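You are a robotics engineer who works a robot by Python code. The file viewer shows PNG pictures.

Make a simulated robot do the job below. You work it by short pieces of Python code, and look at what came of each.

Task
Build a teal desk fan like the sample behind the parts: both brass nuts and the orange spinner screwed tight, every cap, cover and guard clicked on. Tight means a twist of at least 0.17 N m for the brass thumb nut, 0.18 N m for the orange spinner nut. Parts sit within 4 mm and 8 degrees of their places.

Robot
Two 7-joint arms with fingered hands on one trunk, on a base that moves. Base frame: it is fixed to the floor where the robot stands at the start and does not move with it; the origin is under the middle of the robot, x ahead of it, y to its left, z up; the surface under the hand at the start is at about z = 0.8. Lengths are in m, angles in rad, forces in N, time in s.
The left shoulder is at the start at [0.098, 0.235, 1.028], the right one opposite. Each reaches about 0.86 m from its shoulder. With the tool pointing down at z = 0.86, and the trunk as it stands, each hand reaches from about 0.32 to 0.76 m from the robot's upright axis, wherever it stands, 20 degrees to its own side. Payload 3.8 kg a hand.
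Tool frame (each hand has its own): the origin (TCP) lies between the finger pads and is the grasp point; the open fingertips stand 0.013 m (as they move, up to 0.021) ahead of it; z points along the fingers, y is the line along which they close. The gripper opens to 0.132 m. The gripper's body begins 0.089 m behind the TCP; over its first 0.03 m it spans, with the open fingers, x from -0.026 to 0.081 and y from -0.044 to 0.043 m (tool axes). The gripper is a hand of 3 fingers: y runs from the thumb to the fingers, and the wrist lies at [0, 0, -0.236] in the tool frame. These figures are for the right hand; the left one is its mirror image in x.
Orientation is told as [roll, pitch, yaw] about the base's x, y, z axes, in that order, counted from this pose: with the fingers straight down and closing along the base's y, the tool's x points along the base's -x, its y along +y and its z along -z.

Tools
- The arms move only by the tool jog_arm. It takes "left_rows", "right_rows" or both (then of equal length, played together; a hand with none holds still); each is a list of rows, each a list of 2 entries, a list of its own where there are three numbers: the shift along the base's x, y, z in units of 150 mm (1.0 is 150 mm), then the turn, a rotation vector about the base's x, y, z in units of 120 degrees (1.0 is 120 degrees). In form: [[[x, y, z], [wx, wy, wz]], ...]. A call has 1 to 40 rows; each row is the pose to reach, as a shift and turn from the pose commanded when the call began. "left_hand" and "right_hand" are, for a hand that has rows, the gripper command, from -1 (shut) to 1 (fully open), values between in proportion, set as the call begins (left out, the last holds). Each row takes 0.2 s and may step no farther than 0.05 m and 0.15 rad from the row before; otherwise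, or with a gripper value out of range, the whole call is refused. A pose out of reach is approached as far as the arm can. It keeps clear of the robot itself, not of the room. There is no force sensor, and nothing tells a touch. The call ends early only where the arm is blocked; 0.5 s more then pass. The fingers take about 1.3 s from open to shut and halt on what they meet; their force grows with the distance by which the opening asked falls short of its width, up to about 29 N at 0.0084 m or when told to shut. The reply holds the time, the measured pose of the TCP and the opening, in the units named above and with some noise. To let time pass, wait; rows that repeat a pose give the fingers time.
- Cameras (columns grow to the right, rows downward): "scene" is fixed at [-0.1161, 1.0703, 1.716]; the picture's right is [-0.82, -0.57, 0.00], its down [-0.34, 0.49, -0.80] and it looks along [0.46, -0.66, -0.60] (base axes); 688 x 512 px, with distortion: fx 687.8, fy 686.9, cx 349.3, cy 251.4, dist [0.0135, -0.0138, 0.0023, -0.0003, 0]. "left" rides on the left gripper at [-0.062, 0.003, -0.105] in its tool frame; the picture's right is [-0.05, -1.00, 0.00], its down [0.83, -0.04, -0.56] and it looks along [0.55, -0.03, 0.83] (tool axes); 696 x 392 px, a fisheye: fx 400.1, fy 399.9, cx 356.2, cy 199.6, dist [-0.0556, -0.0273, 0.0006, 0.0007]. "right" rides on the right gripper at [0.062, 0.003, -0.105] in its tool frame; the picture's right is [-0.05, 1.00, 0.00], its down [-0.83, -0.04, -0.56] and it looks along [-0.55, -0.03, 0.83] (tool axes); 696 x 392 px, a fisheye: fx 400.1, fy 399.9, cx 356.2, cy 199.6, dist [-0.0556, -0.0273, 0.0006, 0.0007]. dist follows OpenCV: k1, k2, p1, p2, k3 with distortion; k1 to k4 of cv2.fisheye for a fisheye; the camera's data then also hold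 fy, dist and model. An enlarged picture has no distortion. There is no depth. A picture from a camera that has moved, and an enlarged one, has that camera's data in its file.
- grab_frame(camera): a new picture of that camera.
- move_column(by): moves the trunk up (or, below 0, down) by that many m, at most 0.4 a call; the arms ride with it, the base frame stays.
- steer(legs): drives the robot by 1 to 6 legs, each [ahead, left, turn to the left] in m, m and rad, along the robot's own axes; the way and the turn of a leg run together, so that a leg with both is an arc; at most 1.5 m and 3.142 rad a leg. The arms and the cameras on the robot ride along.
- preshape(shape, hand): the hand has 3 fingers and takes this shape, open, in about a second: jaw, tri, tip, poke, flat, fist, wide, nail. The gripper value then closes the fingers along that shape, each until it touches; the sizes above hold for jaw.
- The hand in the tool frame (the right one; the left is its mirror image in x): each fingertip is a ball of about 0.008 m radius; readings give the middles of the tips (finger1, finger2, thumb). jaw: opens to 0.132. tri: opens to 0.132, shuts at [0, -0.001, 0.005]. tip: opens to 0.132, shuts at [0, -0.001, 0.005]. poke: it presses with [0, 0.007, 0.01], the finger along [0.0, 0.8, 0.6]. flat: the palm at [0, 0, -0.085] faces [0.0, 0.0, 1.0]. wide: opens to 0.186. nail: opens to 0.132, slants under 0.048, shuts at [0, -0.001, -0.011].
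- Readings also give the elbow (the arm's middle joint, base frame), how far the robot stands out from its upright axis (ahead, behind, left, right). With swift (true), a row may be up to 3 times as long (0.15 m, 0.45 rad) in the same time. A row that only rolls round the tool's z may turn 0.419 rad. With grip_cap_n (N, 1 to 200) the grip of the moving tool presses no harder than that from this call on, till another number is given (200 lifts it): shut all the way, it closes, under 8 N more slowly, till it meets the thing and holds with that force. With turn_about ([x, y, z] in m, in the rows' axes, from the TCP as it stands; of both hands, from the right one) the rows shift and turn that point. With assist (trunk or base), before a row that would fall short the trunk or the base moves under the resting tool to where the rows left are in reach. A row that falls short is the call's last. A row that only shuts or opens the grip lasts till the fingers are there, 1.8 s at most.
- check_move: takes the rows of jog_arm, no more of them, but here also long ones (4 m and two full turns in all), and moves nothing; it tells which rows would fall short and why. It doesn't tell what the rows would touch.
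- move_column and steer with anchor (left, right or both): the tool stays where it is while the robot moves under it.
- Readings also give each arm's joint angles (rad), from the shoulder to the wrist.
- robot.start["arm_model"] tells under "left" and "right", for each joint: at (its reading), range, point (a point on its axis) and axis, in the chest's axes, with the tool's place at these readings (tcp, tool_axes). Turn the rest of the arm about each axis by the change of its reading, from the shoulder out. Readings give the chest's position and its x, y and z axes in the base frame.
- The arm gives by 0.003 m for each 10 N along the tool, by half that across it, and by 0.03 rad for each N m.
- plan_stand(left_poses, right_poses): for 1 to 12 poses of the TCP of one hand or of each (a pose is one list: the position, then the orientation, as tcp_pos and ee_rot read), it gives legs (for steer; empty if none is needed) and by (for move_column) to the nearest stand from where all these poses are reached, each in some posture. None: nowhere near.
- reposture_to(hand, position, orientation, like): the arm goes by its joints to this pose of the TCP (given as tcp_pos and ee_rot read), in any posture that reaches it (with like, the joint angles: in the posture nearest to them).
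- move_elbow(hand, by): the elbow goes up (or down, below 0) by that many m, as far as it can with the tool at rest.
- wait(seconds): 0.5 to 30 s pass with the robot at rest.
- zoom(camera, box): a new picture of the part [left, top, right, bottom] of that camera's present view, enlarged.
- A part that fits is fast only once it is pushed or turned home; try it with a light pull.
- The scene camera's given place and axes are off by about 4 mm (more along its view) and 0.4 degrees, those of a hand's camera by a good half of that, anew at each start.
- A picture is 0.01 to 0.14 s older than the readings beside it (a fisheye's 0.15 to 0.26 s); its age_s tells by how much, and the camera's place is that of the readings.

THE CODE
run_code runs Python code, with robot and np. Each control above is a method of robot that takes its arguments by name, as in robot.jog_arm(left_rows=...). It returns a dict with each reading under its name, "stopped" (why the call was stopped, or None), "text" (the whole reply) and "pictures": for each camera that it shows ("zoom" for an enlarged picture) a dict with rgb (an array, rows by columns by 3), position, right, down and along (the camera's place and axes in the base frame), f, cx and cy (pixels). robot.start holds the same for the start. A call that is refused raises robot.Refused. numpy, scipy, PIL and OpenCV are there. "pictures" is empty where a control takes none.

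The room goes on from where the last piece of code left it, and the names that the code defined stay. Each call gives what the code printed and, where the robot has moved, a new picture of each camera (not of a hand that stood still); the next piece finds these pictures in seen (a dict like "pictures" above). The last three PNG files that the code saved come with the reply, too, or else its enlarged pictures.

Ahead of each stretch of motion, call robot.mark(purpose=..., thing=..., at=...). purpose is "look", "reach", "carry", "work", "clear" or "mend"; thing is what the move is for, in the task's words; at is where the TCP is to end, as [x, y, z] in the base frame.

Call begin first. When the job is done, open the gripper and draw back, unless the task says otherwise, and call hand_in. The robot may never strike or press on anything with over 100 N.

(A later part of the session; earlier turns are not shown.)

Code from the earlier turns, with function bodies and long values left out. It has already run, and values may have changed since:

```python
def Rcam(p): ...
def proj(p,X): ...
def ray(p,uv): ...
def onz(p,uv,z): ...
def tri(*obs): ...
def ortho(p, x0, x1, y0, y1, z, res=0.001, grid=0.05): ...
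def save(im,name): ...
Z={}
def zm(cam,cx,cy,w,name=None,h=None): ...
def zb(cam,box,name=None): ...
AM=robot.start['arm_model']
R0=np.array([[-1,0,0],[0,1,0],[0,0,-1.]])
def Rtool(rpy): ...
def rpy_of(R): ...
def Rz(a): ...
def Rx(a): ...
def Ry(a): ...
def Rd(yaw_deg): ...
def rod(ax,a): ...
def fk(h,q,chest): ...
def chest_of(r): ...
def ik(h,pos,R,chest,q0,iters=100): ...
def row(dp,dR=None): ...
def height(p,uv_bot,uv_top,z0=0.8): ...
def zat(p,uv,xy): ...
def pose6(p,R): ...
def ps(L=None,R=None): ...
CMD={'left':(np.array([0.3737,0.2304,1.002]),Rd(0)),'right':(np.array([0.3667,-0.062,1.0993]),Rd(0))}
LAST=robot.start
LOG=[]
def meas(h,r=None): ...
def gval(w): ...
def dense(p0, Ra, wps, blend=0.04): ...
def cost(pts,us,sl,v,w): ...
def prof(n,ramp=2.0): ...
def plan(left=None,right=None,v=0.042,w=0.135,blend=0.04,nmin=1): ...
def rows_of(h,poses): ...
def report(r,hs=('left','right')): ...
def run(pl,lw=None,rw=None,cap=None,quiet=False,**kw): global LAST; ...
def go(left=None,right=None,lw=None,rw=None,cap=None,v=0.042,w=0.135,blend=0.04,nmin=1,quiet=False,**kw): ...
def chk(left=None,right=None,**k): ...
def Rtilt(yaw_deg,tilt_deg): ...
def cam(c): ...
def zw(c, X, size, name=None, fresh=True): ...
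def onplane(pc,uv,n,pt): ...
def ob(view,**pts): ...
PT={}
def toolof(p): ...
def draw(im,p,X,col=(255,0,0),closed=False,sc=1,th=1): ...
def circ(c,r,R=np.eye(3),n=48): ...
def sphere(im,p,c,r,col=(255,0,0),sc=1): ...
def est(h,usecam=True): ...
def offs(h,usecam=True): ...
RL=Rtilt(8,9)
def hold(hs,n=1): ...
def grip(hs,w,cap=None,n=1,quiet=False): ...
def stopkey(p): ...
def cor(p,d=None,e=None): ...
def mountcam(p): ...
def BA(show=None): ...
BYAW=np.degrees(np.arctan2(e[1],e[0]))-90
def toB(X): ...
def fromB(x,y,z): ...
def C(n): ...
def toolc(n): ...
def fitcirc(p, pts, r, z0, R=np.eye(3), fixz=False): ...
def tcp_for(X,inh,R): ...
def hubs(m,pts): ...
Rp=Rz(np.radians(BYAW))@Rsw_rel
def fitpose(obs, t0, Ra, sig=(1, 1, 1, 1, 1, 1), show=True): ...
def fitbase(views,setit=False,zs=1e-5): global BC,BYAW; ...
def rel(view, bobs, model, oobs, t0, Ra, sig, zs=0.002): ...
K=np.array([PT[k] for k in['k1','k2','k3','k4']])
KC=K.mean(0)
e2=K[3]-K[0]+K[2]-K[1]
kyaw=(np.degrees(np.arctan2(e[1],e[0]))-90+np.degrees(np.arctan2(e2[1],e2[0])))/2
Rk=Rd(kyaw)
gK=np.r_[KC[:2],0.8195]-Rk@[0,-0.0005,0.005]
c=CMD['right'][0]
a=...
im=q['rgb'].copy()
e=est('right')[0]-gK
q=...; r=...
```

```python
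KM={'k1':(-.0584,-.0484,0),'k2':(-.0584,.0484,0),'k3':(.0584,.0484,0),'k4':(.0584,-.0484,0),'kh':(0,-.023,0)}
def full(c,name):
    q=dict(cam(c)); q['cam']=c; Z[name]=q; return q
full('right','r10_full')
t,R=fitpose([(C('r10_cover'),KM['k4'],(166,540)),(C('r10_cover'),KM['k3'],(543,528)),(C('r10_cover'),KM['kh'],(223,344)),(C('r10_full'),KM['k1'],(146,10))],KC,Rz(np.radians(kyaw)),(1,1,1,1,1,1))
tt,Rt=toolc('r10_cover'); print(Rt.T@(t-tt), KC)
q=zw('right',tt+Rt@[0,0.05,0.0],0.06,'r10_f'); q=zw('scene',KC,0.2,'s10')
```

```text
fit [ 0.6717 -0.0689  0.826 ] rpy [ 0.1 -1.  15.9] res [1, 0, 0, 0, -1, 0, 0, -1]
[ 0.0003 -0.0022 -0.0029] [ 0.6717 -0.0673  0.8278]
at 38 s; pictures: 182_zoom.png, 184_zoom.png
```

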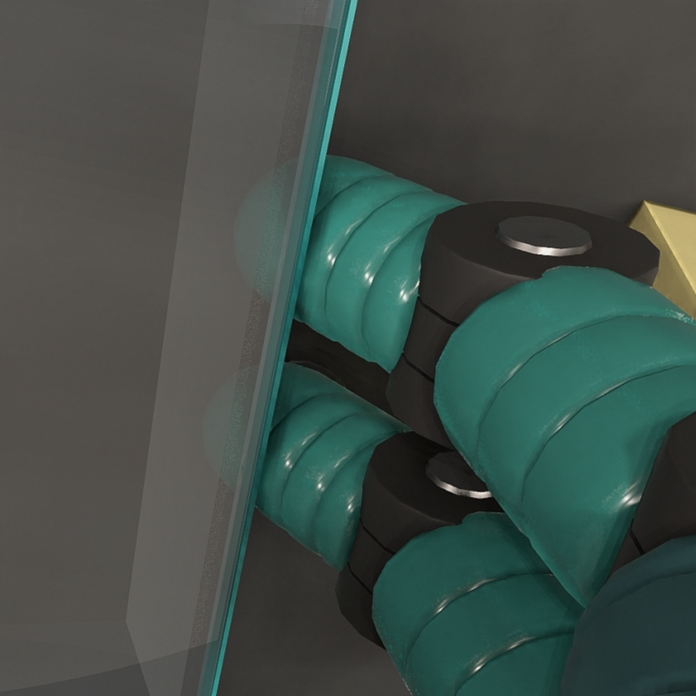

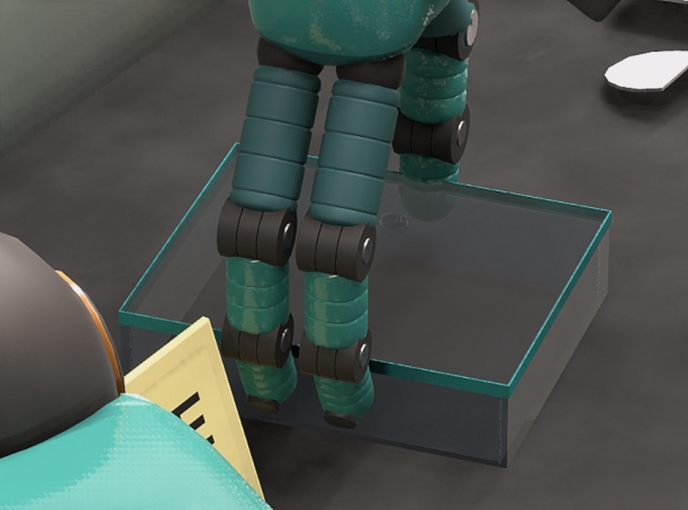

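```python
robot.mark(purpose='carry',thing='clear base cover, held ready',at=[0.57,-0.09,0.93])
c=CMD['right'][0]
r=go(right=[(c+[-0.003,0,0.04],Rk),((0.57,-0.09,0.875),Rd(-15))],blend=0.03)
def column(by,anchor=None):
    global LAST
    pre={h:meas(h)[0] for h in CMD}
    r=robot.move_column(by=by,**({'anchor':anchor} if anchor else {})); LAST=r; LOG.append(({k:v for k,v in r.items() if k!='pictures'},dict(CMD)))
    print(r['text'])
    for h in CMD:
        if not(anchor in(h,'both')): CMD[h]=(CMD[h][0]+[0,0,by],CMD[h][1])
    report(r); return r
robot.mark(purpose='carry',thing='second grey base weight to its peg',at=list(fromB(-0.023,0.037,0.823)))
r=column(0.06,'left')
```

```text
t 39.6 stopped None
  right [ 0.5692 -0.0896  0.8754] err mm [-0.8  0.4  0.4] rpy [  0.1   0.3 -15.2] rerr [ 0.002  0.005 -0.003] w 0.0869 elbow [0.4037, -0.3337, 1.0852]
     q [2.128, 0.887, -1.295, 1.468, 1.712, -1.648, -0.243] tips [[0.0123, 0.052, 0.0044], [-0.0126, 0.0528, 0.0047], [0.0001, -0.0563, 0.0046]]
t: 41.3
left_tcp_pos: [0.4402, 0.4307, 0.9316]
left_ee_rot: [0.002, -0.157, -0.609]
left_width: 0.0229
left_shape: jaw
left_fingertips: [[-0.0116, 0.0186, 0.0049], [0.0129, 0.0186, 0.0053], [-0.0006, -0.0185, 0.0047]]
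left_joint angles: [1.803, 1.962, -1.361, 1.951, -1.267, 1.318, -1.778]
left_elbow: [0.123, 0.5426, 1.1858]
right_tcp_pos: [0.5703, -0.0888, 0.9348]
right_ee_rot: [0.001, -0.003, -0.263]
right_width: 0.0869
right_shape: jaw
right_fingertips: [[0.0123, 0.052, 0.0044], [-0.0126, 0.0528, 0.0047], [-0.0002, -0.0551, 0.0031]]
right_joint angles: [1.796, 0.712, -0.853, 1.396, 1.4, -1.918, -0.29]
right_elbow: [0.3965, -0.3135, 1.0724]
trunk travel left (down, up): [-0.39, 0.092]
robot x, y, heading: [-0.0, 0.0012, -0.001]
stands out: [0.62, 0.28, 0.616, 0.39]
chest position: [0.0375, 0.0003, 1.0885]
chest axes: [[0.9047, 0.0, -0.4261], [0.0, 1.0, -0.0001], [0.4261, 0.0, 0.9047]]
t 41.3 stopped None
  left [0.4402 0.4307 0.9316] err mm [0.2 0.7 1.6] rpy [  0.1  -9.  -34.9] rerr [ 0.002 -0.001  0.002] w 0.0229 elbow [0.123, 0.5426, 1.1858]
     q [1.803, 1.962, -1.361, 1.951, -1.267, 1.318, -1.778] tips [[-0.0116, 0.0186, 0.0049], [0.0129, 0.0186, 0.0053], [-0.0006, -0.0185, 0.0047]]
  right [ 0.5703 -0.0888  0.9348] err mm [ 0.3  1.2 -0.2] rpy [  0.1  -0.2 -15.1] rerr [ 0.    -0.003 -0.001] w 0.0869 elbow [0.3965, -0.3135, 1.0724]
     q [1.796, 0.712, -0.853, 1.396, 1.4, -1.918, -0.29] tips [[0.0123, 0.052, 0.0044], [-0.0126, 0.0528, 0.0047], [-0.0002, -0.0551, 0.0031]]
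at 41 s; pictures: scene, right
```

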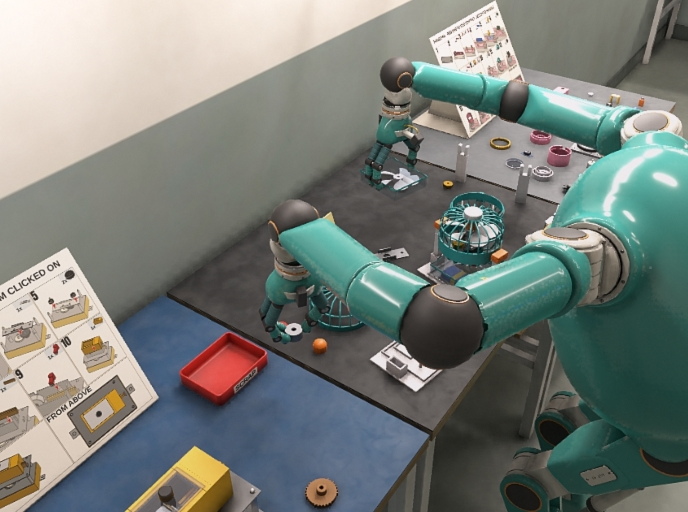

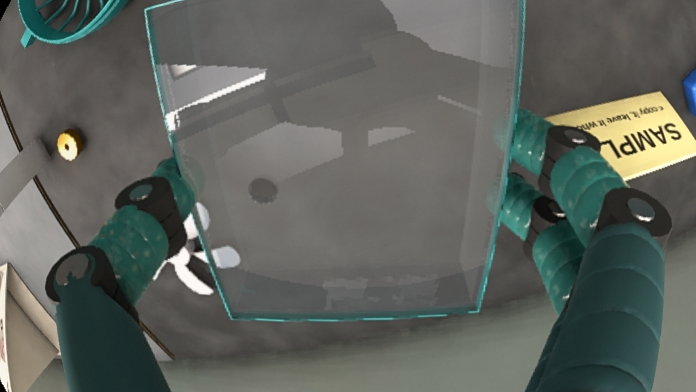

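```python
q=zw('left',CMD['left'][0],0.06,'l11_w')
zw('scene',[0.645,0.2,0.81],0.12,'s11_bat'); zw('right',[0.645,0.2,0.81],0.14,'r11_bat')
Rw=Rtilt(BYAW-90,9); T=fromB(-0.023,0.037,0.823)
chk(left=[(T+[0.02,0.03,0.06],Rw),(T+[0,0,0.03],Rw),(T,Rw)])
chk(left=[((0.645,0.2,0.9),Rd(22)),((0.645,0.2,0.815),Rd(22)),(fromB(0.0217,0,0.9),Rd(BYAW)),(fromB(0.0217,0,0.82),Rd(BYAW))])
```

```text
13 rows: left hand would fall short: row 12, 13 (row 12: joint 2, 4 at its end (1 is at the shoulder); short by 0.02 m and 0.0 rad; another posture of the arm reaches the last pose; with assist the robot looks for a place from which the rows are in reach)
left fingertips at the last pose, as now bent (base frame): [[0.298, 0.261, 0.822], [0.303, 0.284, 0.818], [0.263, 0.28, 0.821]]
21 rows: left hand would fall short: row 19, 20 (row 19: joint 4 at its end (1 is at the shoulder); short by 0.021 m and 0.0 rad; another posture of the arm reaches the last pose; with assist the robot looks for a place from which the rows are in reach)
left fingertips at the last pose, as now bent (base frame): [[0.334, 0.248, 0.817], [0.31, 0.253, 0.817], [0.315, 0.213, 0.818]]
at 41 s; pictures: scene, 189_zoom.png, 191_zoom.png, 193_zoom.png
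```

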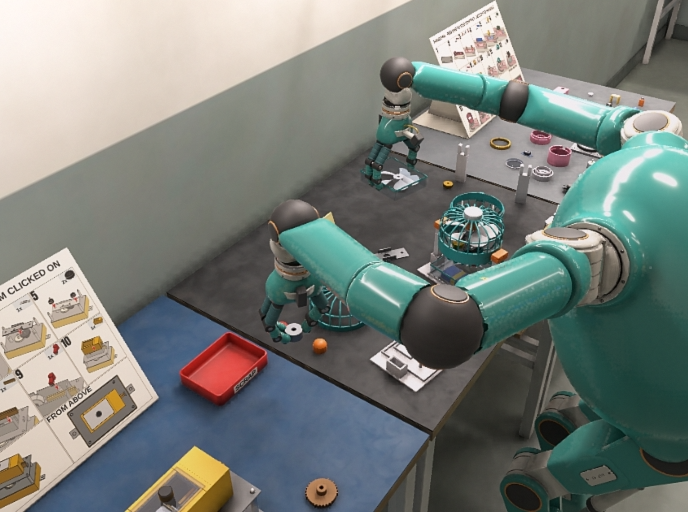

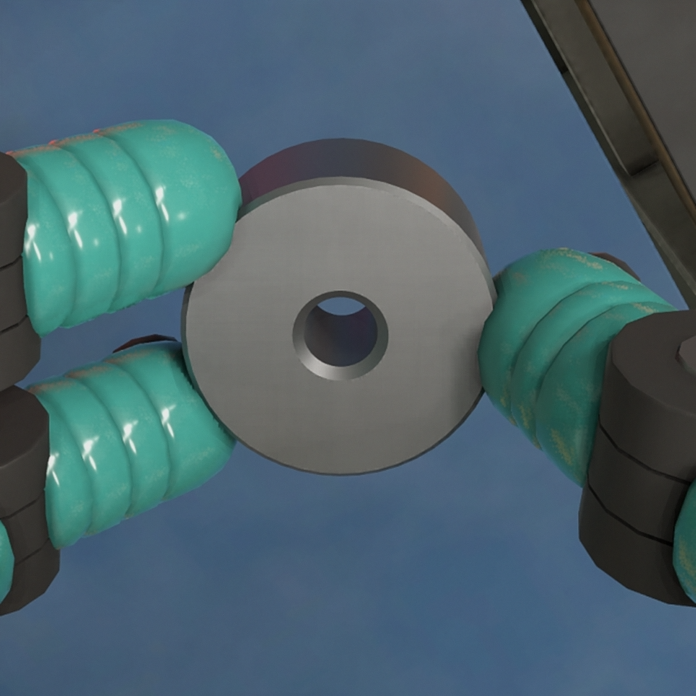

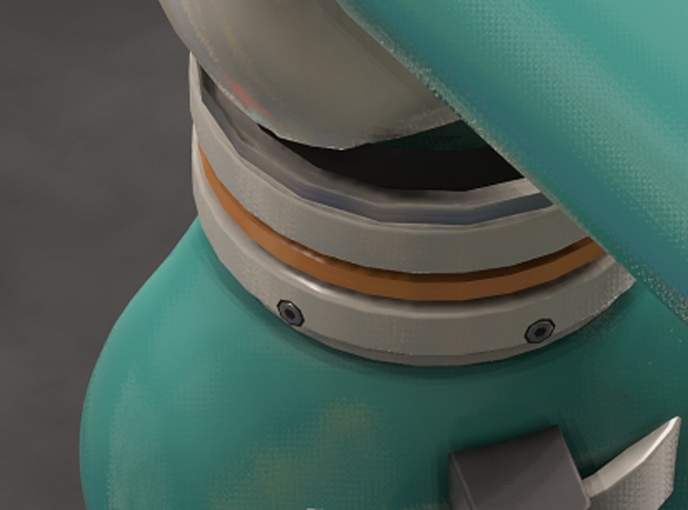

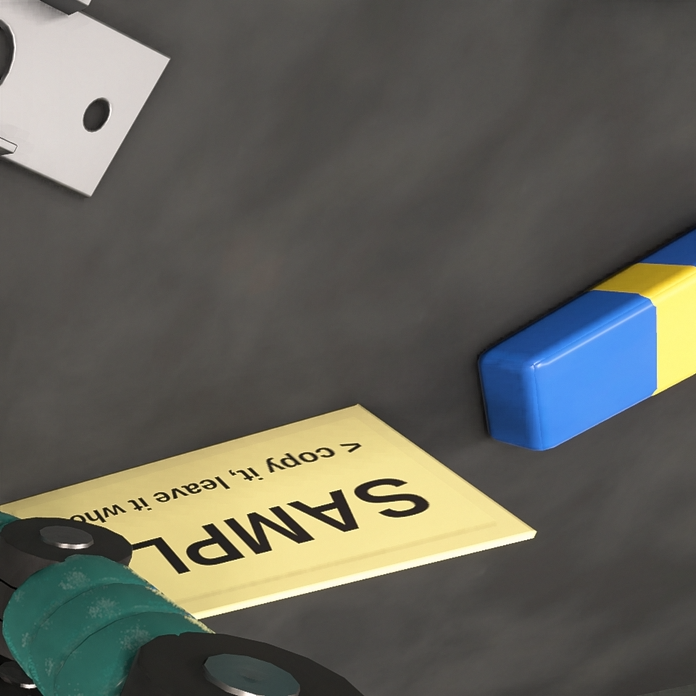

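```python
def chest_at(z):
    u=(z-1.0236)/(1.0885-1.0236); pitch=0.5414+u*(0.4402-0.5414); return np.array([0.0503+u*(0.0375-0.0503),0,z]),Ry(pitch)
def selfmotion(h,pos,R,chest,q0,n=40,step=0.08):
    out=[]; q,e=ik(h,pos,R,chest,q0,300); rg=np.array(AM[h]['range'])
    if e>1e-3:
        rs=np.random.RandomState(0)
        for i in range(30):
            q,e=ik(h,pos,R,chest,np.clip(np.array(q0)+rs.randn(7)*0.6,rg[:,0],rg[:,1]),200)
            if e<1e-3: break
        else: return []
    for sgn in(1,-1):
        qq=q.copy(); prev=None; L=[]
        for i in range(n):
            t,Rt,pts,axs=fk(h,qq,chest); J=np.vstack([np.cross(axs,t-pts).T,axs.T]); v=np.linalg.svd(J)[2][-1]
            v=v*(sgn*np.sign(v[0]) if prev is None else np.sign(v@prev)); prev=v
            L.append((qq.copy(),pts[3],np.minimum(qq-rg[:,0],rg[:,1]-qq).min()))
            qn=qq+step*v
            if (qn<rg[:,0]).any() or (qn>rg[:,1]).any(): break
            qq,e=ik(h,pos,R,chest,qn,20)
        out=out+L if sgn==1 else L[::-1]+out
    return out
qL=LAST['left_joint angles']
for z in [1.0885,1.12,1.15,1.18]:
    for nm,P,R in[('peg',T,Rw),('tray',fromB(0.0217,0,0.82),Rd(BYAW)),('batt',np.array([0.645,0.2,0.815]),Rd(22))]:
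        S=selfmotion('left',P,R,chest_at(z),qL)
        print(z,nm,len(S),[(np.round(s[1],2).tolist(),round(s[2],2)) for s in S[::max(1,len(S)//4)]])
```

```text
1.0885 peg 18 [([0.14, 0.54, 1.17], np.float64(0.03)), ([0.14, 0.54, 1.18], np.float64(0.03)), ([0.14, 0.54, 1.18], np.float64(0.02)), ([0.14, 0.54, 1.18], np.float64(0.01)), ([0.14, 0.54, 1.18], np.float64(0.0))]
1.0885 tray 2 [([0.22, 0.49, 0.94], np.float64(0.0)), ([0.22, 0.49, 0.94], np.float64(0.0))]
1.0885 batt 48 [([0.37, 0.27, 0.95], np.float64(0.01)), ([0.38, 0.33, 1.01], np.float64(0.24)), ([0.39, 0.35, 1.09], np.float64(0.56)), ([0.39, 0.32, 1.15], np.float64(0.57))]
1.12 peg 25 [([0.15, 0.53, 1.21], np.float64(0.03)), ([0.16, 0.53, 1.22], np.float64(0.07)), ([0.17, 0.51, 1.24], np.float64(0.06)), ([0.19, 0.47, 1.29], np.float64(0.04)), ([0.21, 0.42, 1.32], np.float64(0.0))]
1.12 tray 43 [([0.2, 0.48, 0.94], np.float64(0.02)), ([0.23, 0.52, 1.06], np.float64(0.03)), ([0.25, 0.51, 1.14], np.float64(0.01)), ([0.27, 0.49, 1.2], np.float64(0.01)), ([0.29, 0.44, 1.27], np.float64(0.03))]
1.12 batt 51 [([0.36, 0.25, 0.97], np.float64(0.03)), ([0.37, 0.31, 1.01], np.float64(0.25)), ([0.38, 0.34, 1.08], np.float64(0.54)), ([0.39, 0.32, 1.15], np.float64(0.71)), ([0.39, 0.27, 1.2], np.float64(0.1))]
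1.15 peg 52 [([0.08, 0.49, 0.93], np.float64(0.04)), ([0.12, 0.56, 1.1], np.float64(0.04)), ([0.16, 0.55, 1.18], np.float64(0.02)), ([0.17, 0.54, 1.22], np.float64(0.01))]
1.15 tray 43 [([0.18, 0.47, 0.95], np.float64(0.03)), ([0.22, 0.51, 1.06], np.float64(0.08)), ([0.25, 0.51, 1.15], np.float64(0.07)), ([0.27, 0.48, 1.21], np.float64(0.07)), ([0.3, 0.43, 1.28], np.float64(0.09))]
1.15 batt 50 [([0.35, 0.25, 1.0], np.float64(0.0)), ([0.36, 0.3, 1.04], np.float64(0.33)), ([0.38, 0.32, 1.1], np.float64(0.6)), ([0.39, 0.31, 1.16], np.float64(0.69)), ([0.39, 0.26, 1.2], np.float64(0.08))]
1.18 peg 52 [([0.06, 0.46, 0.93], np.float64(0.02)), ([0.11, 0.55, 1.09], np.float64(0.11)), ([0.16, 0.55, 1.18], np.float64(0.08)), ([0.19, 0.53, 1.23], np.float64(0.08))]
1.18 tray 45 [([0.15, 0.45, 0.95], np.float64(0.01)), ([0.2, 0.51, 1.07], np.float64(0.15)), ([0.25, 0.5, 1.16], np.float64(0.14)), ([0.28, 0.47, 1.23], np.float64(0.14)), ([0.33, 0.39, 1.31], np.float64(0.01))]
1.18 batt 49 [([0.35, 0.25, 1.03], np.float64(0.02)), ([0.36, 0.29, 1.07], np.float64(0.43)), ([0.37, 0.3, 1.12], np.float64(0.67)), ([0.38, 0.29, 1.17], np.float64(0.62)), ([0.39, 0.24, 1.2], np.float64(0.02))]
at 41 s; pictures: none, as the robot has not moved
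```

```python
r=column(0.085,'both')
chk(left=[(T+[0.02,0.03,0.06],Rw),(T+[0,0,0.03],Rw),(T,Rw)])
chk(left=[((0.645,0.2,0.9),Rd(22)),((0.645,0.2,0.815),Rd(22)),(fromB(0.0217,0,0.9),Rd(BYAW)),(fromB(0.0217,0,0.82),Rd(BYAW))])
m=cor(mountcam(Z['l11_w']),e=np.zeros(6))
nw=RL.T@np.array([0,0,1.]); a_=np.cross(nw,[0,1,0]); a_/=np.linalg.norm(a_); Rn=np.stack([a_,np.cross(nw,a_),nw],1)
exp=RL.T@(PT['w2']-np.array([0.7194,0.0371,0.8165])); print('expected',exp)
X=onplane(m,(340.5,335),nw,exp); print(X,[np.linalg.norm(onplane(m,uv,nw,exp)-X) for uv in[(187,335),(340,471),(340,185),(470,400)]])
```

```text
t: 43.2
left_tcp_pos: [0.4409, 0.4306, 0.9289]
left_ee_rot: [-0.001, -0.151, -0.609]
left_width: 0.0229
left_shape: jaw
left_fingertips: [[-0.0116, 0.0186, 0.0049], [0.0129, 0.0186, 0.0053], [-0.0006, -0.0185, 0.0047]]
left_joint angles: [1.501, 1.662, -1.588, 1.784, -1.349, 1.079, -1.796]
left_elbow: [0.1396, 0.5365, 1.2594]
right_tcp_pos: [0.5699, -0.0886, 0.9327]
right_ee_rot: [-0.003, 0.002, -0.263]
right_width: 0.0869
right_shape: jaw
right_fingertips: [[0.0123, 0.052, 0.0044], [-0.0126, 0.0528, 0.0047], [-0.0002, -0.0551, 0.0031]]
right_joint angles: [1.485, 0.527, -1.005, 1.1, 1.325, -1.686, -0.485]
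right_elbow: [0.3492, -0.2875, 1.1426]
trunk travel left (down, up): [-0.475, 0.007]
robot x, y, heading: [-0.0, 0.0012, -0.001]
stands out: [0.622, 0.28, 0.607, 0.362]
chest position: [-0.0103, -0.0002, 1.1777]
chest axes: [[0.9877, 0.0, -0.1563], [0.0, 1.0, -0.0001], [0.1563, 0.0001, 0.9877]]
t 43.2 stopped None
  left [0.4409 0.4306 0.9289] err mm [ 0.9  0.6 -1.1] rpy [ -0.1  -8.7 -34.9] rerr [0.003 0.006 0.002] w 0.0229 elbow [0.1396, 0.5365, 1.2594]
     q [1.501, 1.662, -1.588, 1.784, -1.349, 1.079, -1.796] tips [[-0.0116, 0.0186, 0.0049], [0.0129, 0.0186, 0.0053], [-0.0006, -0.0185, 0.0047]]
  right [ 0.5699 -0.0886  0.9327] err mm [-0.1  1.4 -2.3] rpy [ -0.2   0.1 -15.1] rerr [-0.002  0.003 -0.001] w 0.0869 elbow [0.3492, -0.2875, 1.1426]
     q [1.485, 0.527, -1.005, 1.1, 1.325, -1.686, -0.485] tips [[0.0123, 0.052, 0.0044], [-0.0126, 0.0528, 0.0047], [-0.0002, -0.0551, 0.0031]]
13 rows: every row is in reach
left fingertips at the last pose, as now bent (base frame): [[0.298, 0.261, 0.822], [0.303, 0.284, 0.818], [0.263, 0.28, 0.821]]
21 rows: every row is in reach
left fingertips at the last pose, as now bent (base frame): [[0.334, 0.248, 0.817], [0.31, 0.253, 0.817], [0.315, 0.213, 0.818]]
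expected [-0.0004  0.0037  0.0011]
[-0.0006  0.0017  0.0012] [np.float64(0.014421205327072951), np.float64(0.014279406603494495), np.float64(0.0143352827371825), np.float64(0.014112784208818648)]
at 43 s; pictures: scene
```

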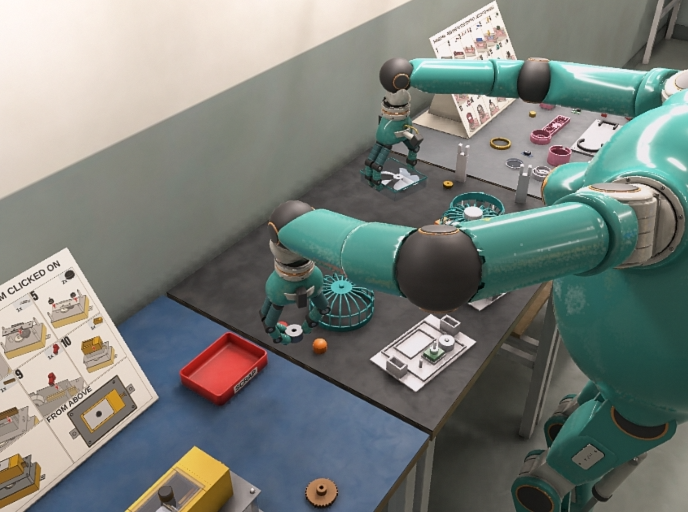

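```python
wL=np.array([-0.0006,0.0017,0.0012]); BC=np.array([0.2982,0.2353]); BYAW=-11.0
T=tcp_for(fromB(-0.023,0.037,0.8195),wL,Rw); print(T)
r=go(left=[(T+[0.02,0.025,0.075],Rtilt(BYAW-80,9)),(T+[0,0,0.024],Rw)],blend=0.04)
q=zw('left',fromB(-0.02,0.025,0.82),0.12,'l12'); q=zw('scene',fromB(-0.02,0.025,0.82),0.1,'s12')
p,R=est('left'); print(p+R@wL-fromB(-0.023,0.037,0.8195))
```

```text
[0.2812 0.2771 0.8206]
t 45.8 stopped None
  left [0.2804 0.2788 0.8461] err mm [-0.8  1.7  1.5] rpy [  -0.1   -9.  -100.9] rerr [0.    0.001 0.001] w 0.0228 elbow [0.1516, 0.5346, 1.2312]
     q [1.335, 1.585, -1.662, 2.36, -1.728, 0.941, -2.271] tips [[-0.0116, 0.0186, 0.0049], [0.0129, 0.0186, 0.0053], [-0.0006, -0.0185, 0.0047]]
[-0.0003  0.0026  0.0246]
at 46 s; pictures: scene, left, 203_zoom.png, 205_zoom.png
```

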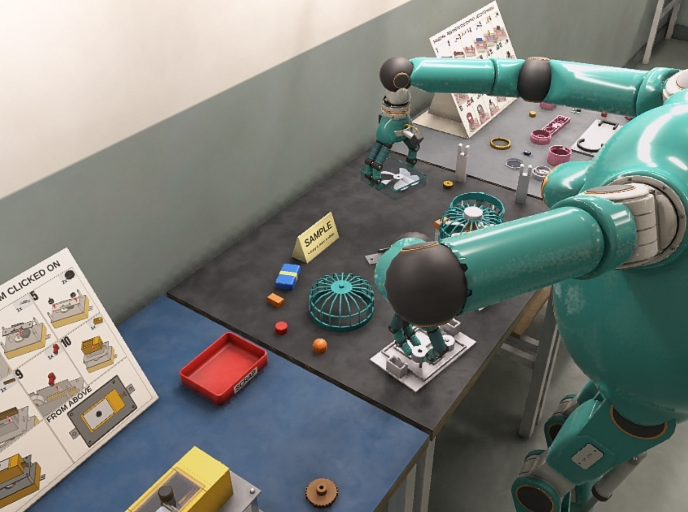

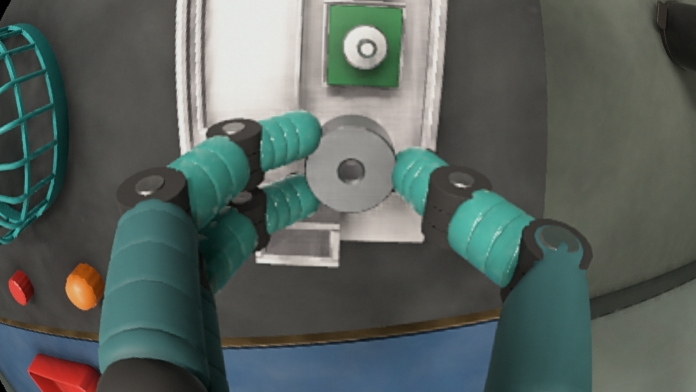

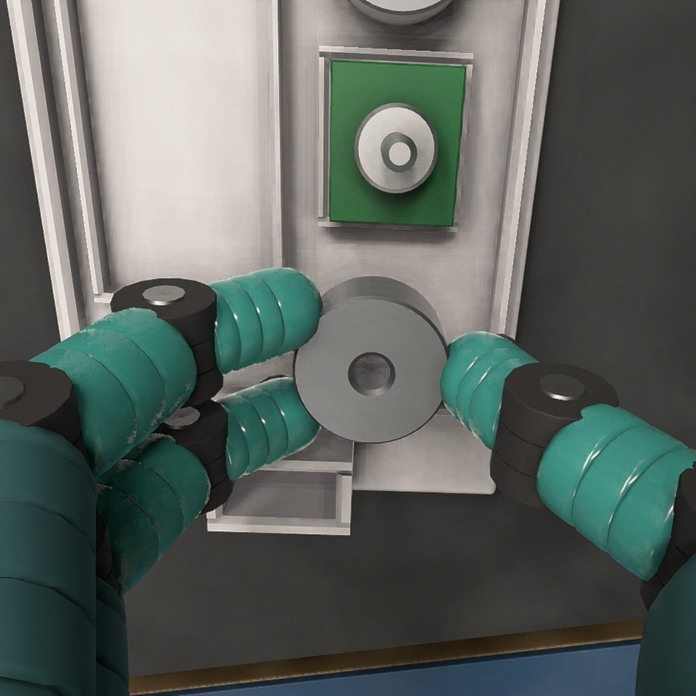

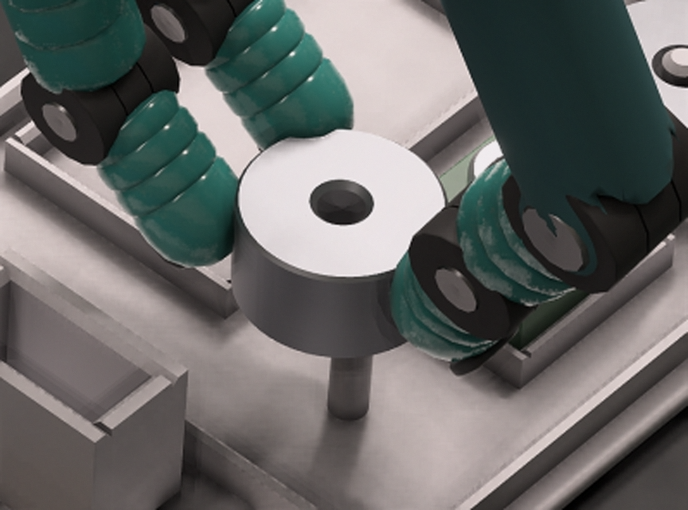

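```python
tb,Rb=fitbase({'l12':dict(pk2=(319,46),pk4=(474,53),pk1=(318,226),pk3=(456,231),sLa=(207,531),sLb=(350,535),bt1=(93,302))},zs=0.001)
t,R=toolc('l12'); X=t+R@wL; d=Rb.T@(X-tb); print(d*1000, proj(C('l12'),X))
print('scene',proj(C('s12'),X)-[342,202],proj(C('s12'),tb+Rb@[-0.023,0.037,0.8045])-[348,406])
print('switch shaft',Rb.T@(zat(C('l12'),(399,153),tb+Rb@[-0.023,0,0])-tb)*1000, Rb.T@(onz(C('l12'),(399,153),0.8407+tb[2])-tb)*1000)
e=Rb@(d-[-0.023,0.037,0]); print(e)
```

```text
fit [0.2961 0.238  0.0015] rpy [  0.   -0.  -10.3] res [-2, 0, 0, 1, -2, -1, 2, 0, 0, 0, -1, 0, 2, 0]
[-20.4982  39.3092 842.5154] [[371.9301 374.0034]]
scene [[-16.2271   7.0971]] [[-13.6616  -5.3027]]
switch shaft [-23.234   -0.1774 849.5296] [-23.5653   0.2595 840.7   ]
[0.0029 0.0018 0.8425]
at 46 s; pictures: none, as the robot has not moved
```

```python
p0=est('left')[0]; c=CMD['left'][0]+[-0.0026,-0.0013,0]
r=run({'left':[(c+[0,0,-dz],Rw) for dz in(0.001,0.003,0.005)]},quiet=True)
print(est('left')[0]-p0)
q=zw('scene',fromB(-0.02,0.025,0.82),0.1,'s13');q=zw('left',fromB(-0.02,0.025,0.82),0.12,'l13')
```

```text
[-0.0018 -0.0028 -0.0037]
at 47 s; pictures: scene, left, 212_zoom.png, 214_zoom.png
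```

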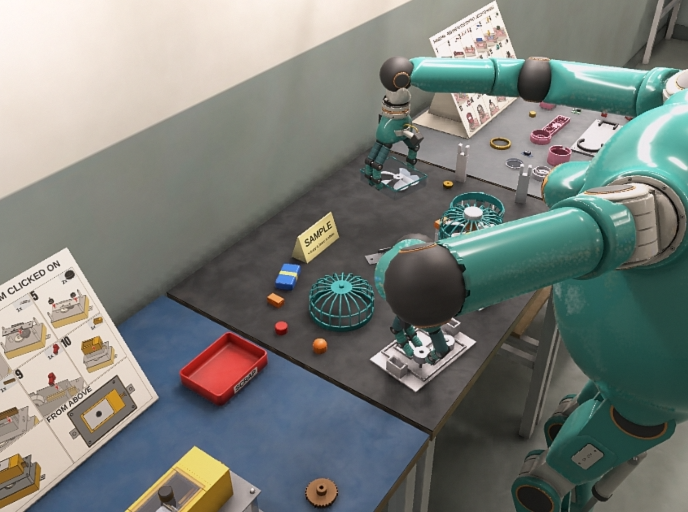

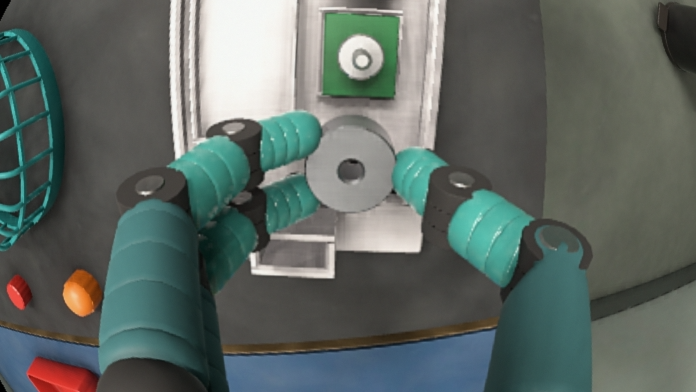

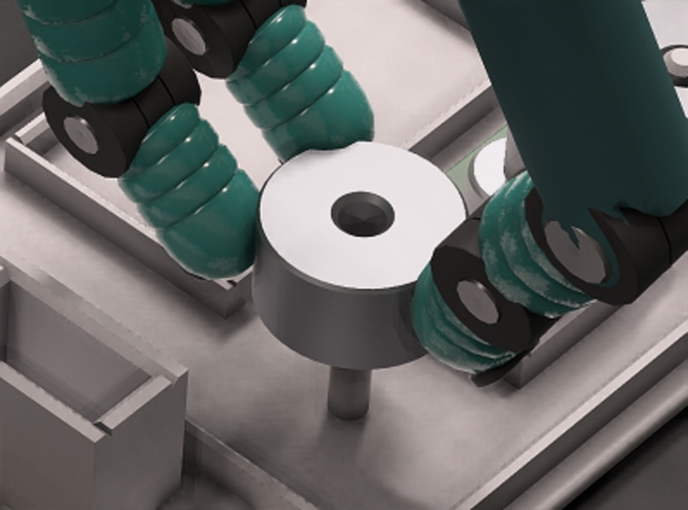

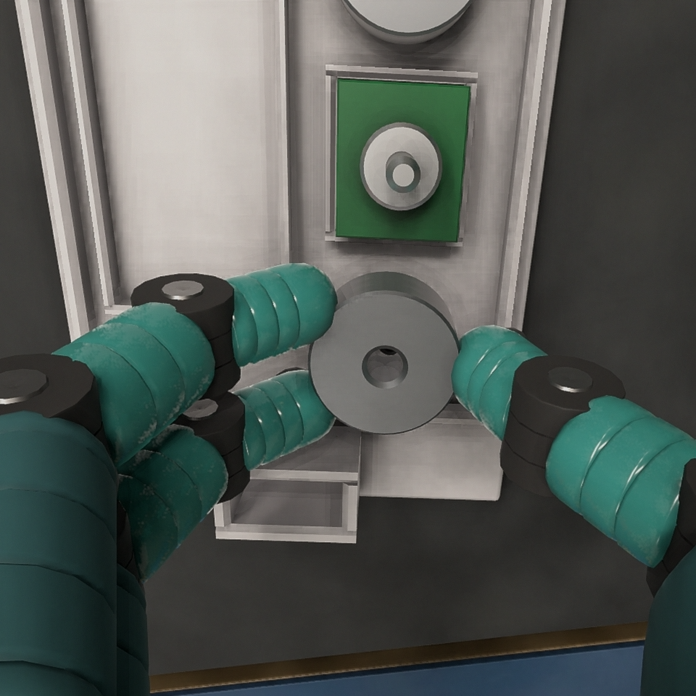

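```python
c=CMD['left'][0]+[-0.0005,0.0006,0]
r=run({'left':[(c+[0,0,-dz],Rw) for dz in(0.002,0.005,0.009,0.013,0.016)]})
q=zw('scene',fromB(-0.02,0.025,0.82),0.1,'s13')
```

```text
t 48.0 stopped None
  left [0.2778 0.2781 0.8256] err mm [-0.3  1.7  2. ] rpy [  -0.2   -9.2 -100.7] rerr [-0.002  0.003  0.003] w 0.0228 elbow [0.1609, 0.5334, 1.2203]
     q [1.292, 1.546, -1.674, 2.34, -1.791, 0.913, -2.238] tips [[-0.0116, 0.0186, 0.0049], [0.0129, 0.0186, 0.0053], [0.0001, -0.0196, 0.0044]]
at 48 s; pictures: scene, left, 218_zoom.png
```

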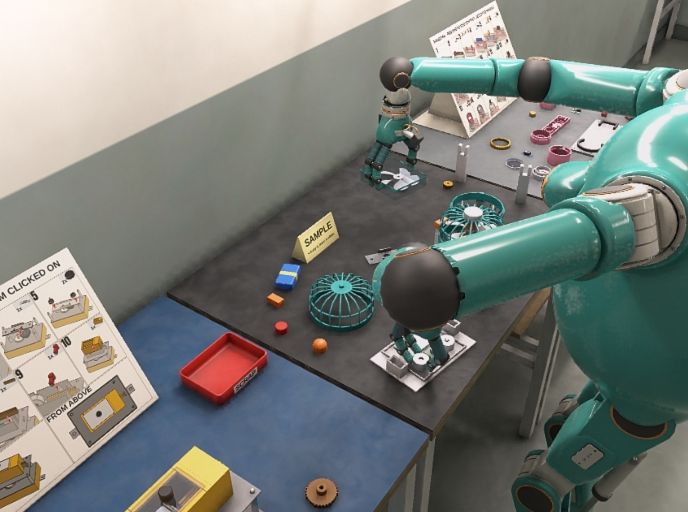

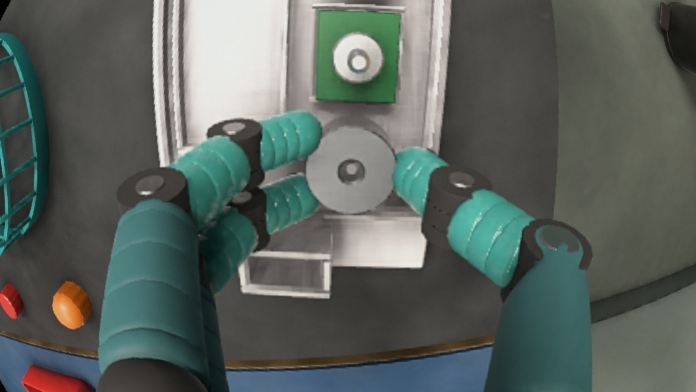

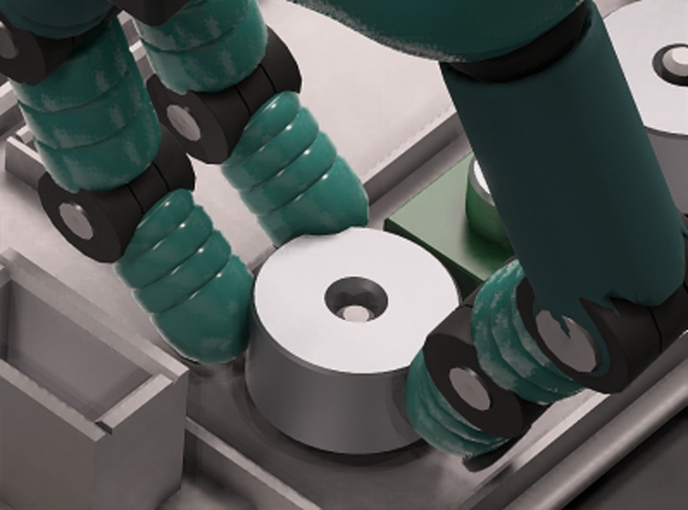

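```python
robot.mark(purpose='clear',thing='second grey base weight',at=list(CMD['left'][0]+[0,0,0.05]))
r=grip(['left'],0.036,quiet=True)
zw('scene',[0.64,0.21,0.82],0.2,'s14_bat'); zw('scene',[0.50,0.33,0.82],0.2,'s14_kn'); zw('scene',fromB(-0.02,0.025,0.82),0.1,'s14')
m=cor(mountcam(Z['r10_full']),e=np.zeros(6))
hubs(m,[('thDIP',(138,191),0.0105),('thPIP',(73,268),0.012),('fDIP',(572,135),0.0225),('fPIP',(639,208),0.024)])
```

```text
thDIP [ 0.0105 -0.0582 -0.0165]
thPIP [ 0.012  -0.0608 -0.0505]
fDIP [ 0.0225  0.057  -0.0186]
fPIP [ 0.024   0.0553 -0.0524]
at 49 s; pictures: scene, left, 222_zoom.png, 224_zoom.png, 226_zoom.png
```

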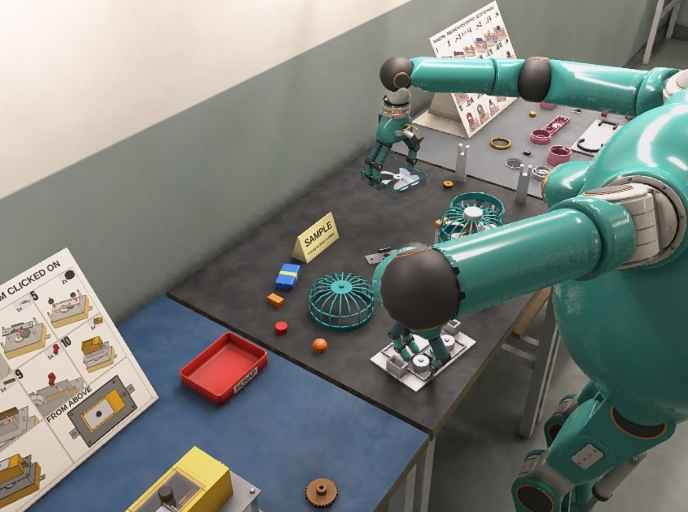

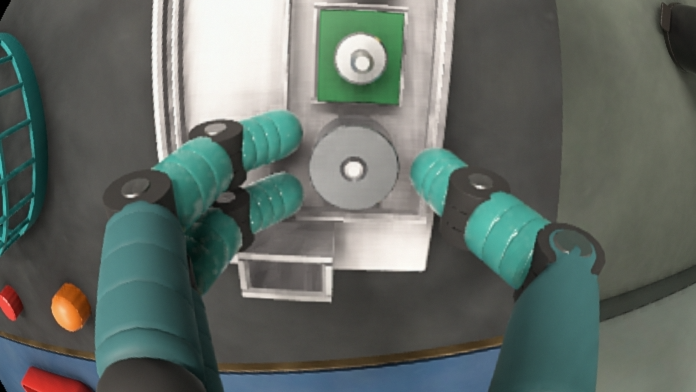

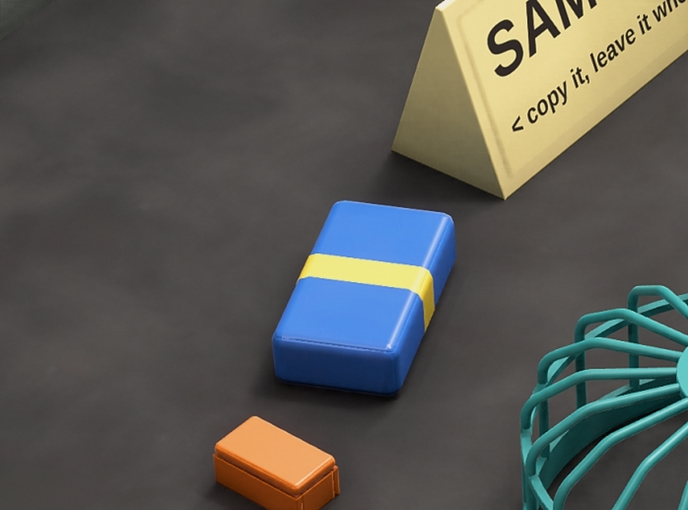

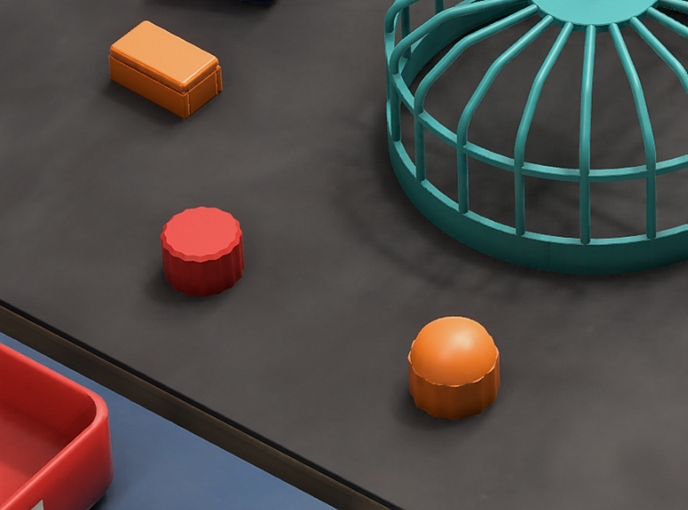

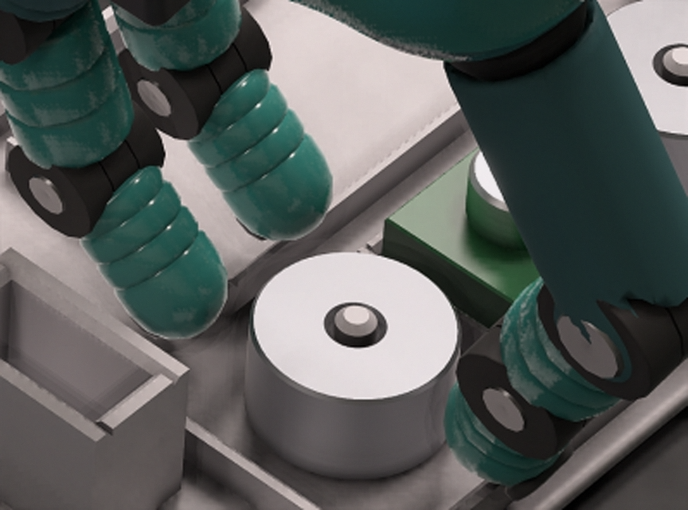

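```python
s=C('s14_bat')
print('sign end',onz(s,(391,151),0.7997),onz(s,(504,199),0.7997),tri((C('s_sign'),(211,293)),(C('r11_bat'),(536,535))),onz(C('r11_bat'),(359,404),0.7997))
print('stripe',tri((s,(419,295)),(C('r11_bat'),(653,303))), tri((s,(431,268)),(C('r11_bat'),(653,303))))
def box(c,yaw,l,w,z0,z1):
    R=Rz(np.radians(yaw)); P=[np.r_[c[:2],0]+R@[sx*l/2,sy*w/2,0] for sx,sy in[(1,1),(1,-1),(-1,-1),(-1,1)]]
    lo=[p+[0,0,z0] for p in P]; hi=[p+[0,0,z1] for p in P]
    return [lo+[lo[0]],hi+[hi[0]]]+[[a,b] for a,b in zip(lo,hi)]
def drawl(im,p,Ls,col=(255,0,0),sc=1):
    for L in Ls: draw(im,p,np.array(L),col,sc=sc)
for zt in[0.8155,0.817]:
    K4=np.array([onz(s,uv,zt) for uv in[(338,199),(457,213),(397,353),(270,338)]]); print(K4.mean(0),np.linalg.norm(K4-np.roll(K4,1,0),axis=1)); e=K4[3]-K4[0]+K4[2]-K4[1]; print(np.degrees(np.arctan2(e[1],e[0])))
K4=np.array([onz(s,uv,0.8145) for uv in[(254,414),(337,461),(299,490),(213,441)]]); print('cap',K4.mean(0),K4,np.linalg.norm(K4-np.roll(K4,1,0),axis=1))
im=s['rgb'].copy(); drawl(im,s,box(np.array([0.6455,0.2045]),23,0.038,0.068,0.7997,0.8157)); save(im,'a.png')
s2=C('r11_bat'); im=s2['rgb'].copy(); drawl(im,s2,box(np.array([0.6455,0.2045]),23,0.038,0.068,0.7997,0.8157)); save(im,'b.png')
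```

```text
sign end [0.6841 0.1444 0.7997] [0.641  0.1439 0.7997] (array([0.6621, 0.1436, 0.862 ]), array([0.0006, 0.0006])) [0.6411 0.1444 0.7997]
stripe (array([0.6256, 0.2063, 0.8128]), array([0.0024, 0.0024])) (array([0.6242, 0.2004, 0.8183]), array([0.001, 0.001]))
[0.6389 0.2112 0.8155] [0.0669 0.0364 0.0666 0.0374]
112.69769438804641
[0.6377 0.2127 0.817 ] [0.0667 0.0363 0.0665 0.0374]
112.69769438804651
cap [0.6106 0.2865 0.8145] [[0.626  0.2774 0.8145]
 [0.5939 0.28   0.8145]
 [0.5948 0.2955 0.8145]
 [0.6279 0.293  0.8145]] [0.0156 0.0321 0.0155 0.0332]
at 49 s; pictures: a.png, b.png
```

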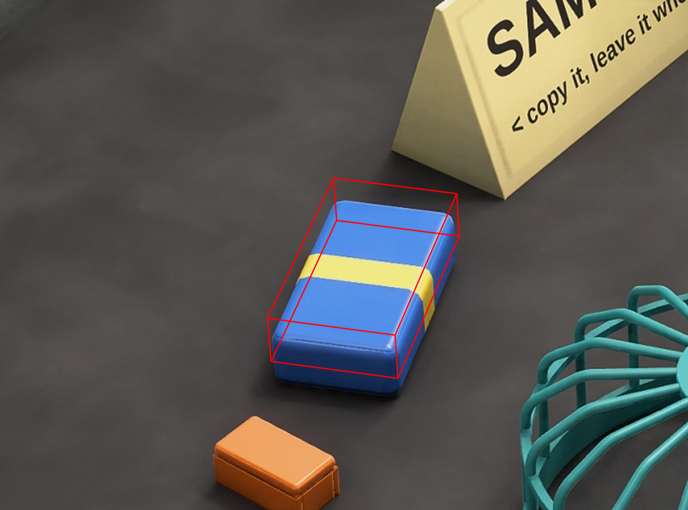

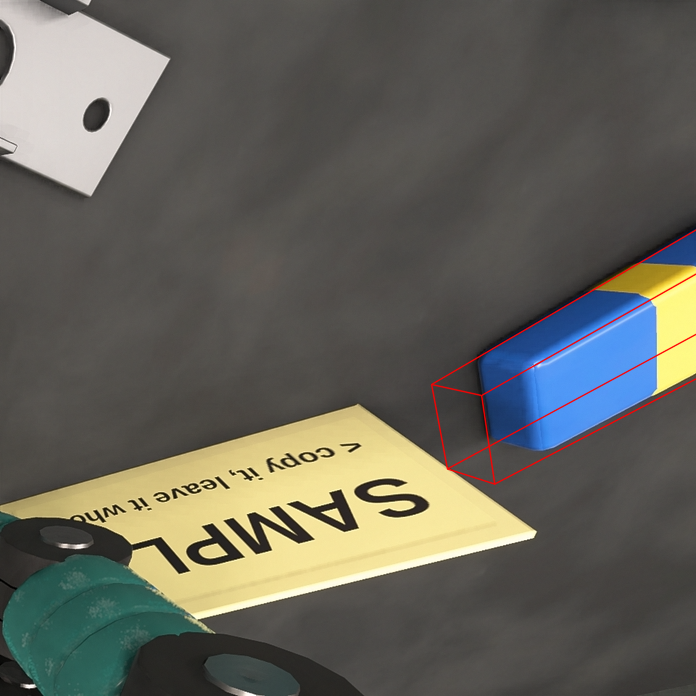

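```python
BT=np.array([0.640,0.2115,0.8157]); btyaw=22.7
for tl in[0,3,5,7]:
    Rrel=Rx(np.radians(-1.5))@Ry(-np.radians(tl))@R0
    Rb_=Rz(np.radians(btyaw+4))@Rrel; gB=np.r_[BT[:2],0.811]-Rb_@[0,-0.0025,0.005]
    Rq=Rz(np.radians(BYAW))@Rrel; Tq=fromB(0.0217,0,0.821)
    print(tl,Rb_[:,2]); chk(left=[(gB+[-0.01,0,0.08],Rb_),(gB,Rb_)])
    for P,R in[(gB,Rb_),(gB+[0,0,0.06],Rb_),(Tq,Rq)]:
        q,e=ik('left',P,R,chest_of(LAST),[1.6,0.6,-1.4,0.8,-1.6,1.4,-0.5] if P is not Tq else LAST['left_joint angles'],300); print('   ',q,round(e,4))
```

```text
0 [ 0.0118 -0.0234 -0.9997]
21 rows: every row is in reach
left fingertips at the last pose, as now bent (base frame): [[0.637, 0.243, 0.812], [0.616, 0.232, 0.812], [0.65, 0.19, 0.814]]
    [ 1.4739  0.4024 -1.3511  0.3227 -1.5143  1.3218 -0.9092] 0.0001
    [ 1.537   0.5523 -1.351   0.5826 -1.5114  1.4034 -0.7744] 0.0001
    [ 1.2778  1.2789 -1.5283  2.2591 -1.8762  1.168  -0.4479] 0.0
3 [ 0.0585  0.0002 -0.9983]
21 rows: every row is in reach
left fingertips at the last pose, as now bent (base frame): [[0.637, 0.243, 0.813], [0.616, 0.232, 0.811], [0.65, 0.19, 0.814]]
    [ 1.4533  0.5162 -1.3773  0.5849 -1.5646  1.2687 -0.747 ] 0.0001
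    [ 1.5277  0.6149 -1.3673  0.7357 -1.551   1.3569 -0.6755] 0.0002
    [ 1.2502  1.2983 -1.5163  2.2998 -1.9544  1.1541 -0.4064] 0.0
5 [ 0.0896  0.0159 -0.9959]
21 rows: every row is in reach
left fingertips at the last pose, as now bent (base frame): [[0.637, 0.243, 0.813], [0.616, 0.232, 0.811], [0.65, 0.19, 0.814]]
    [ 1.4479  0.5573 -1.393   0.6862 -1.597   1.2385 -0.6753] 0.0
    [ 1.5246  0.6457 -1.3793  0.8151 -1.5794  1.3288 -0.6192] 0.0001
    [ 1.2297  1.3104 -1.5078  2.326  -2.0087  1.1465 -0.3787] 0.0001
7 [ 0.1205  0.0315 -0.9922]
21 rows: every row is in reach
left fingertips at the last pose, as now bent (base frame): [[0.637, 0.243, 0.813], [0.616, 0.232, 0.811], [0.65, 0.19, 0.814]]
    [ 1.4451  0.5897 -1.4095  0.7693 -1.6304  1.2104 -0.6109] 0.0
    [ 1.5231  0.6722 -1.3926  0.8855 -1.6091  1.3023 -0.5658] 0.0001
    [ 1.2074  1.3218 -1.4987  2.3513 -2.065   1.1403 -0.3509] 0.0002
at 49 s; pictures: scene
```

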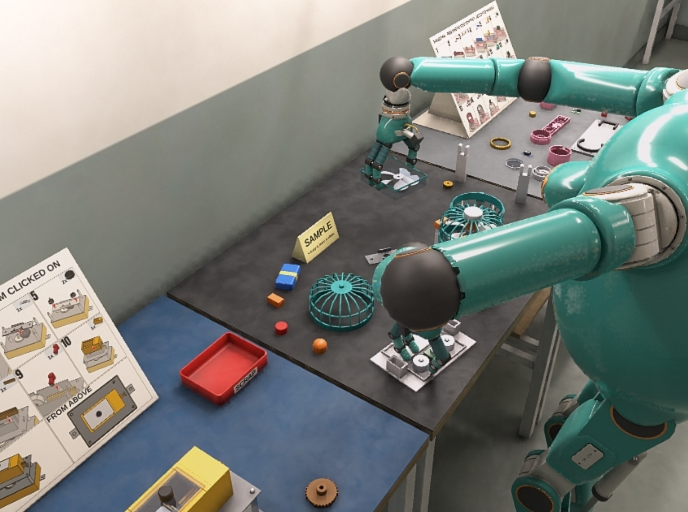

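```python
Rrel=Rx(np.radians(-1.5))@Ry(-np.radians(2))@R0
Rb_=Rz(np.radians(btyaw+4))@Rrel; gB=np.r_[BT[:2],0.811]-Rb_@[0,-0.0025,0.005]
robot.mark(purpose='reach',thing='blue battery',at=list(gB))
c=CMD['left'][0]
r=go(left=[(c+[0,0,0.085],Rw),((0.48,0.24,0.925),Rtilt(-35,4)),(gB+[-0.005,0.002,0.085],Rb_),(gB+[0,0,0.04],Rb_)],lw=0.080,blend=0.045)
q=zw('left',BT,0.16,'l15'); im=q['rgb'].copy(); drawl(im,cor(q),box(BT,btyaw,0.038,0.068,0.7997,0.8157)); save(im,'a.png')
q=zw('scene',BT+[0,-0.03,0.04],0.2,'s15'); save(q['rgb'],'b.png')
```

```text
t 54.0 stopped None
  left [0.6379 0.2126 0.8576] err mm [-0.8 -1.2  1.7] rpy [-1.7 -1.9 26.7] rerr [-0.004 -0.    -0.001] w 0.0791 elbow [0.3482, 0.2985, 1.1619]
     q [1.573, 0.59, -1.546, 0.675, -1.375, 1.285, -0.717] tips [[-0.0127, 0.0473, 0.0045], [0.0121, 0.0476, 0.0046], [-0.0002, -0.0491, 0.004]]
at 54 s; pictures: scene, left, a.png, b.png
```

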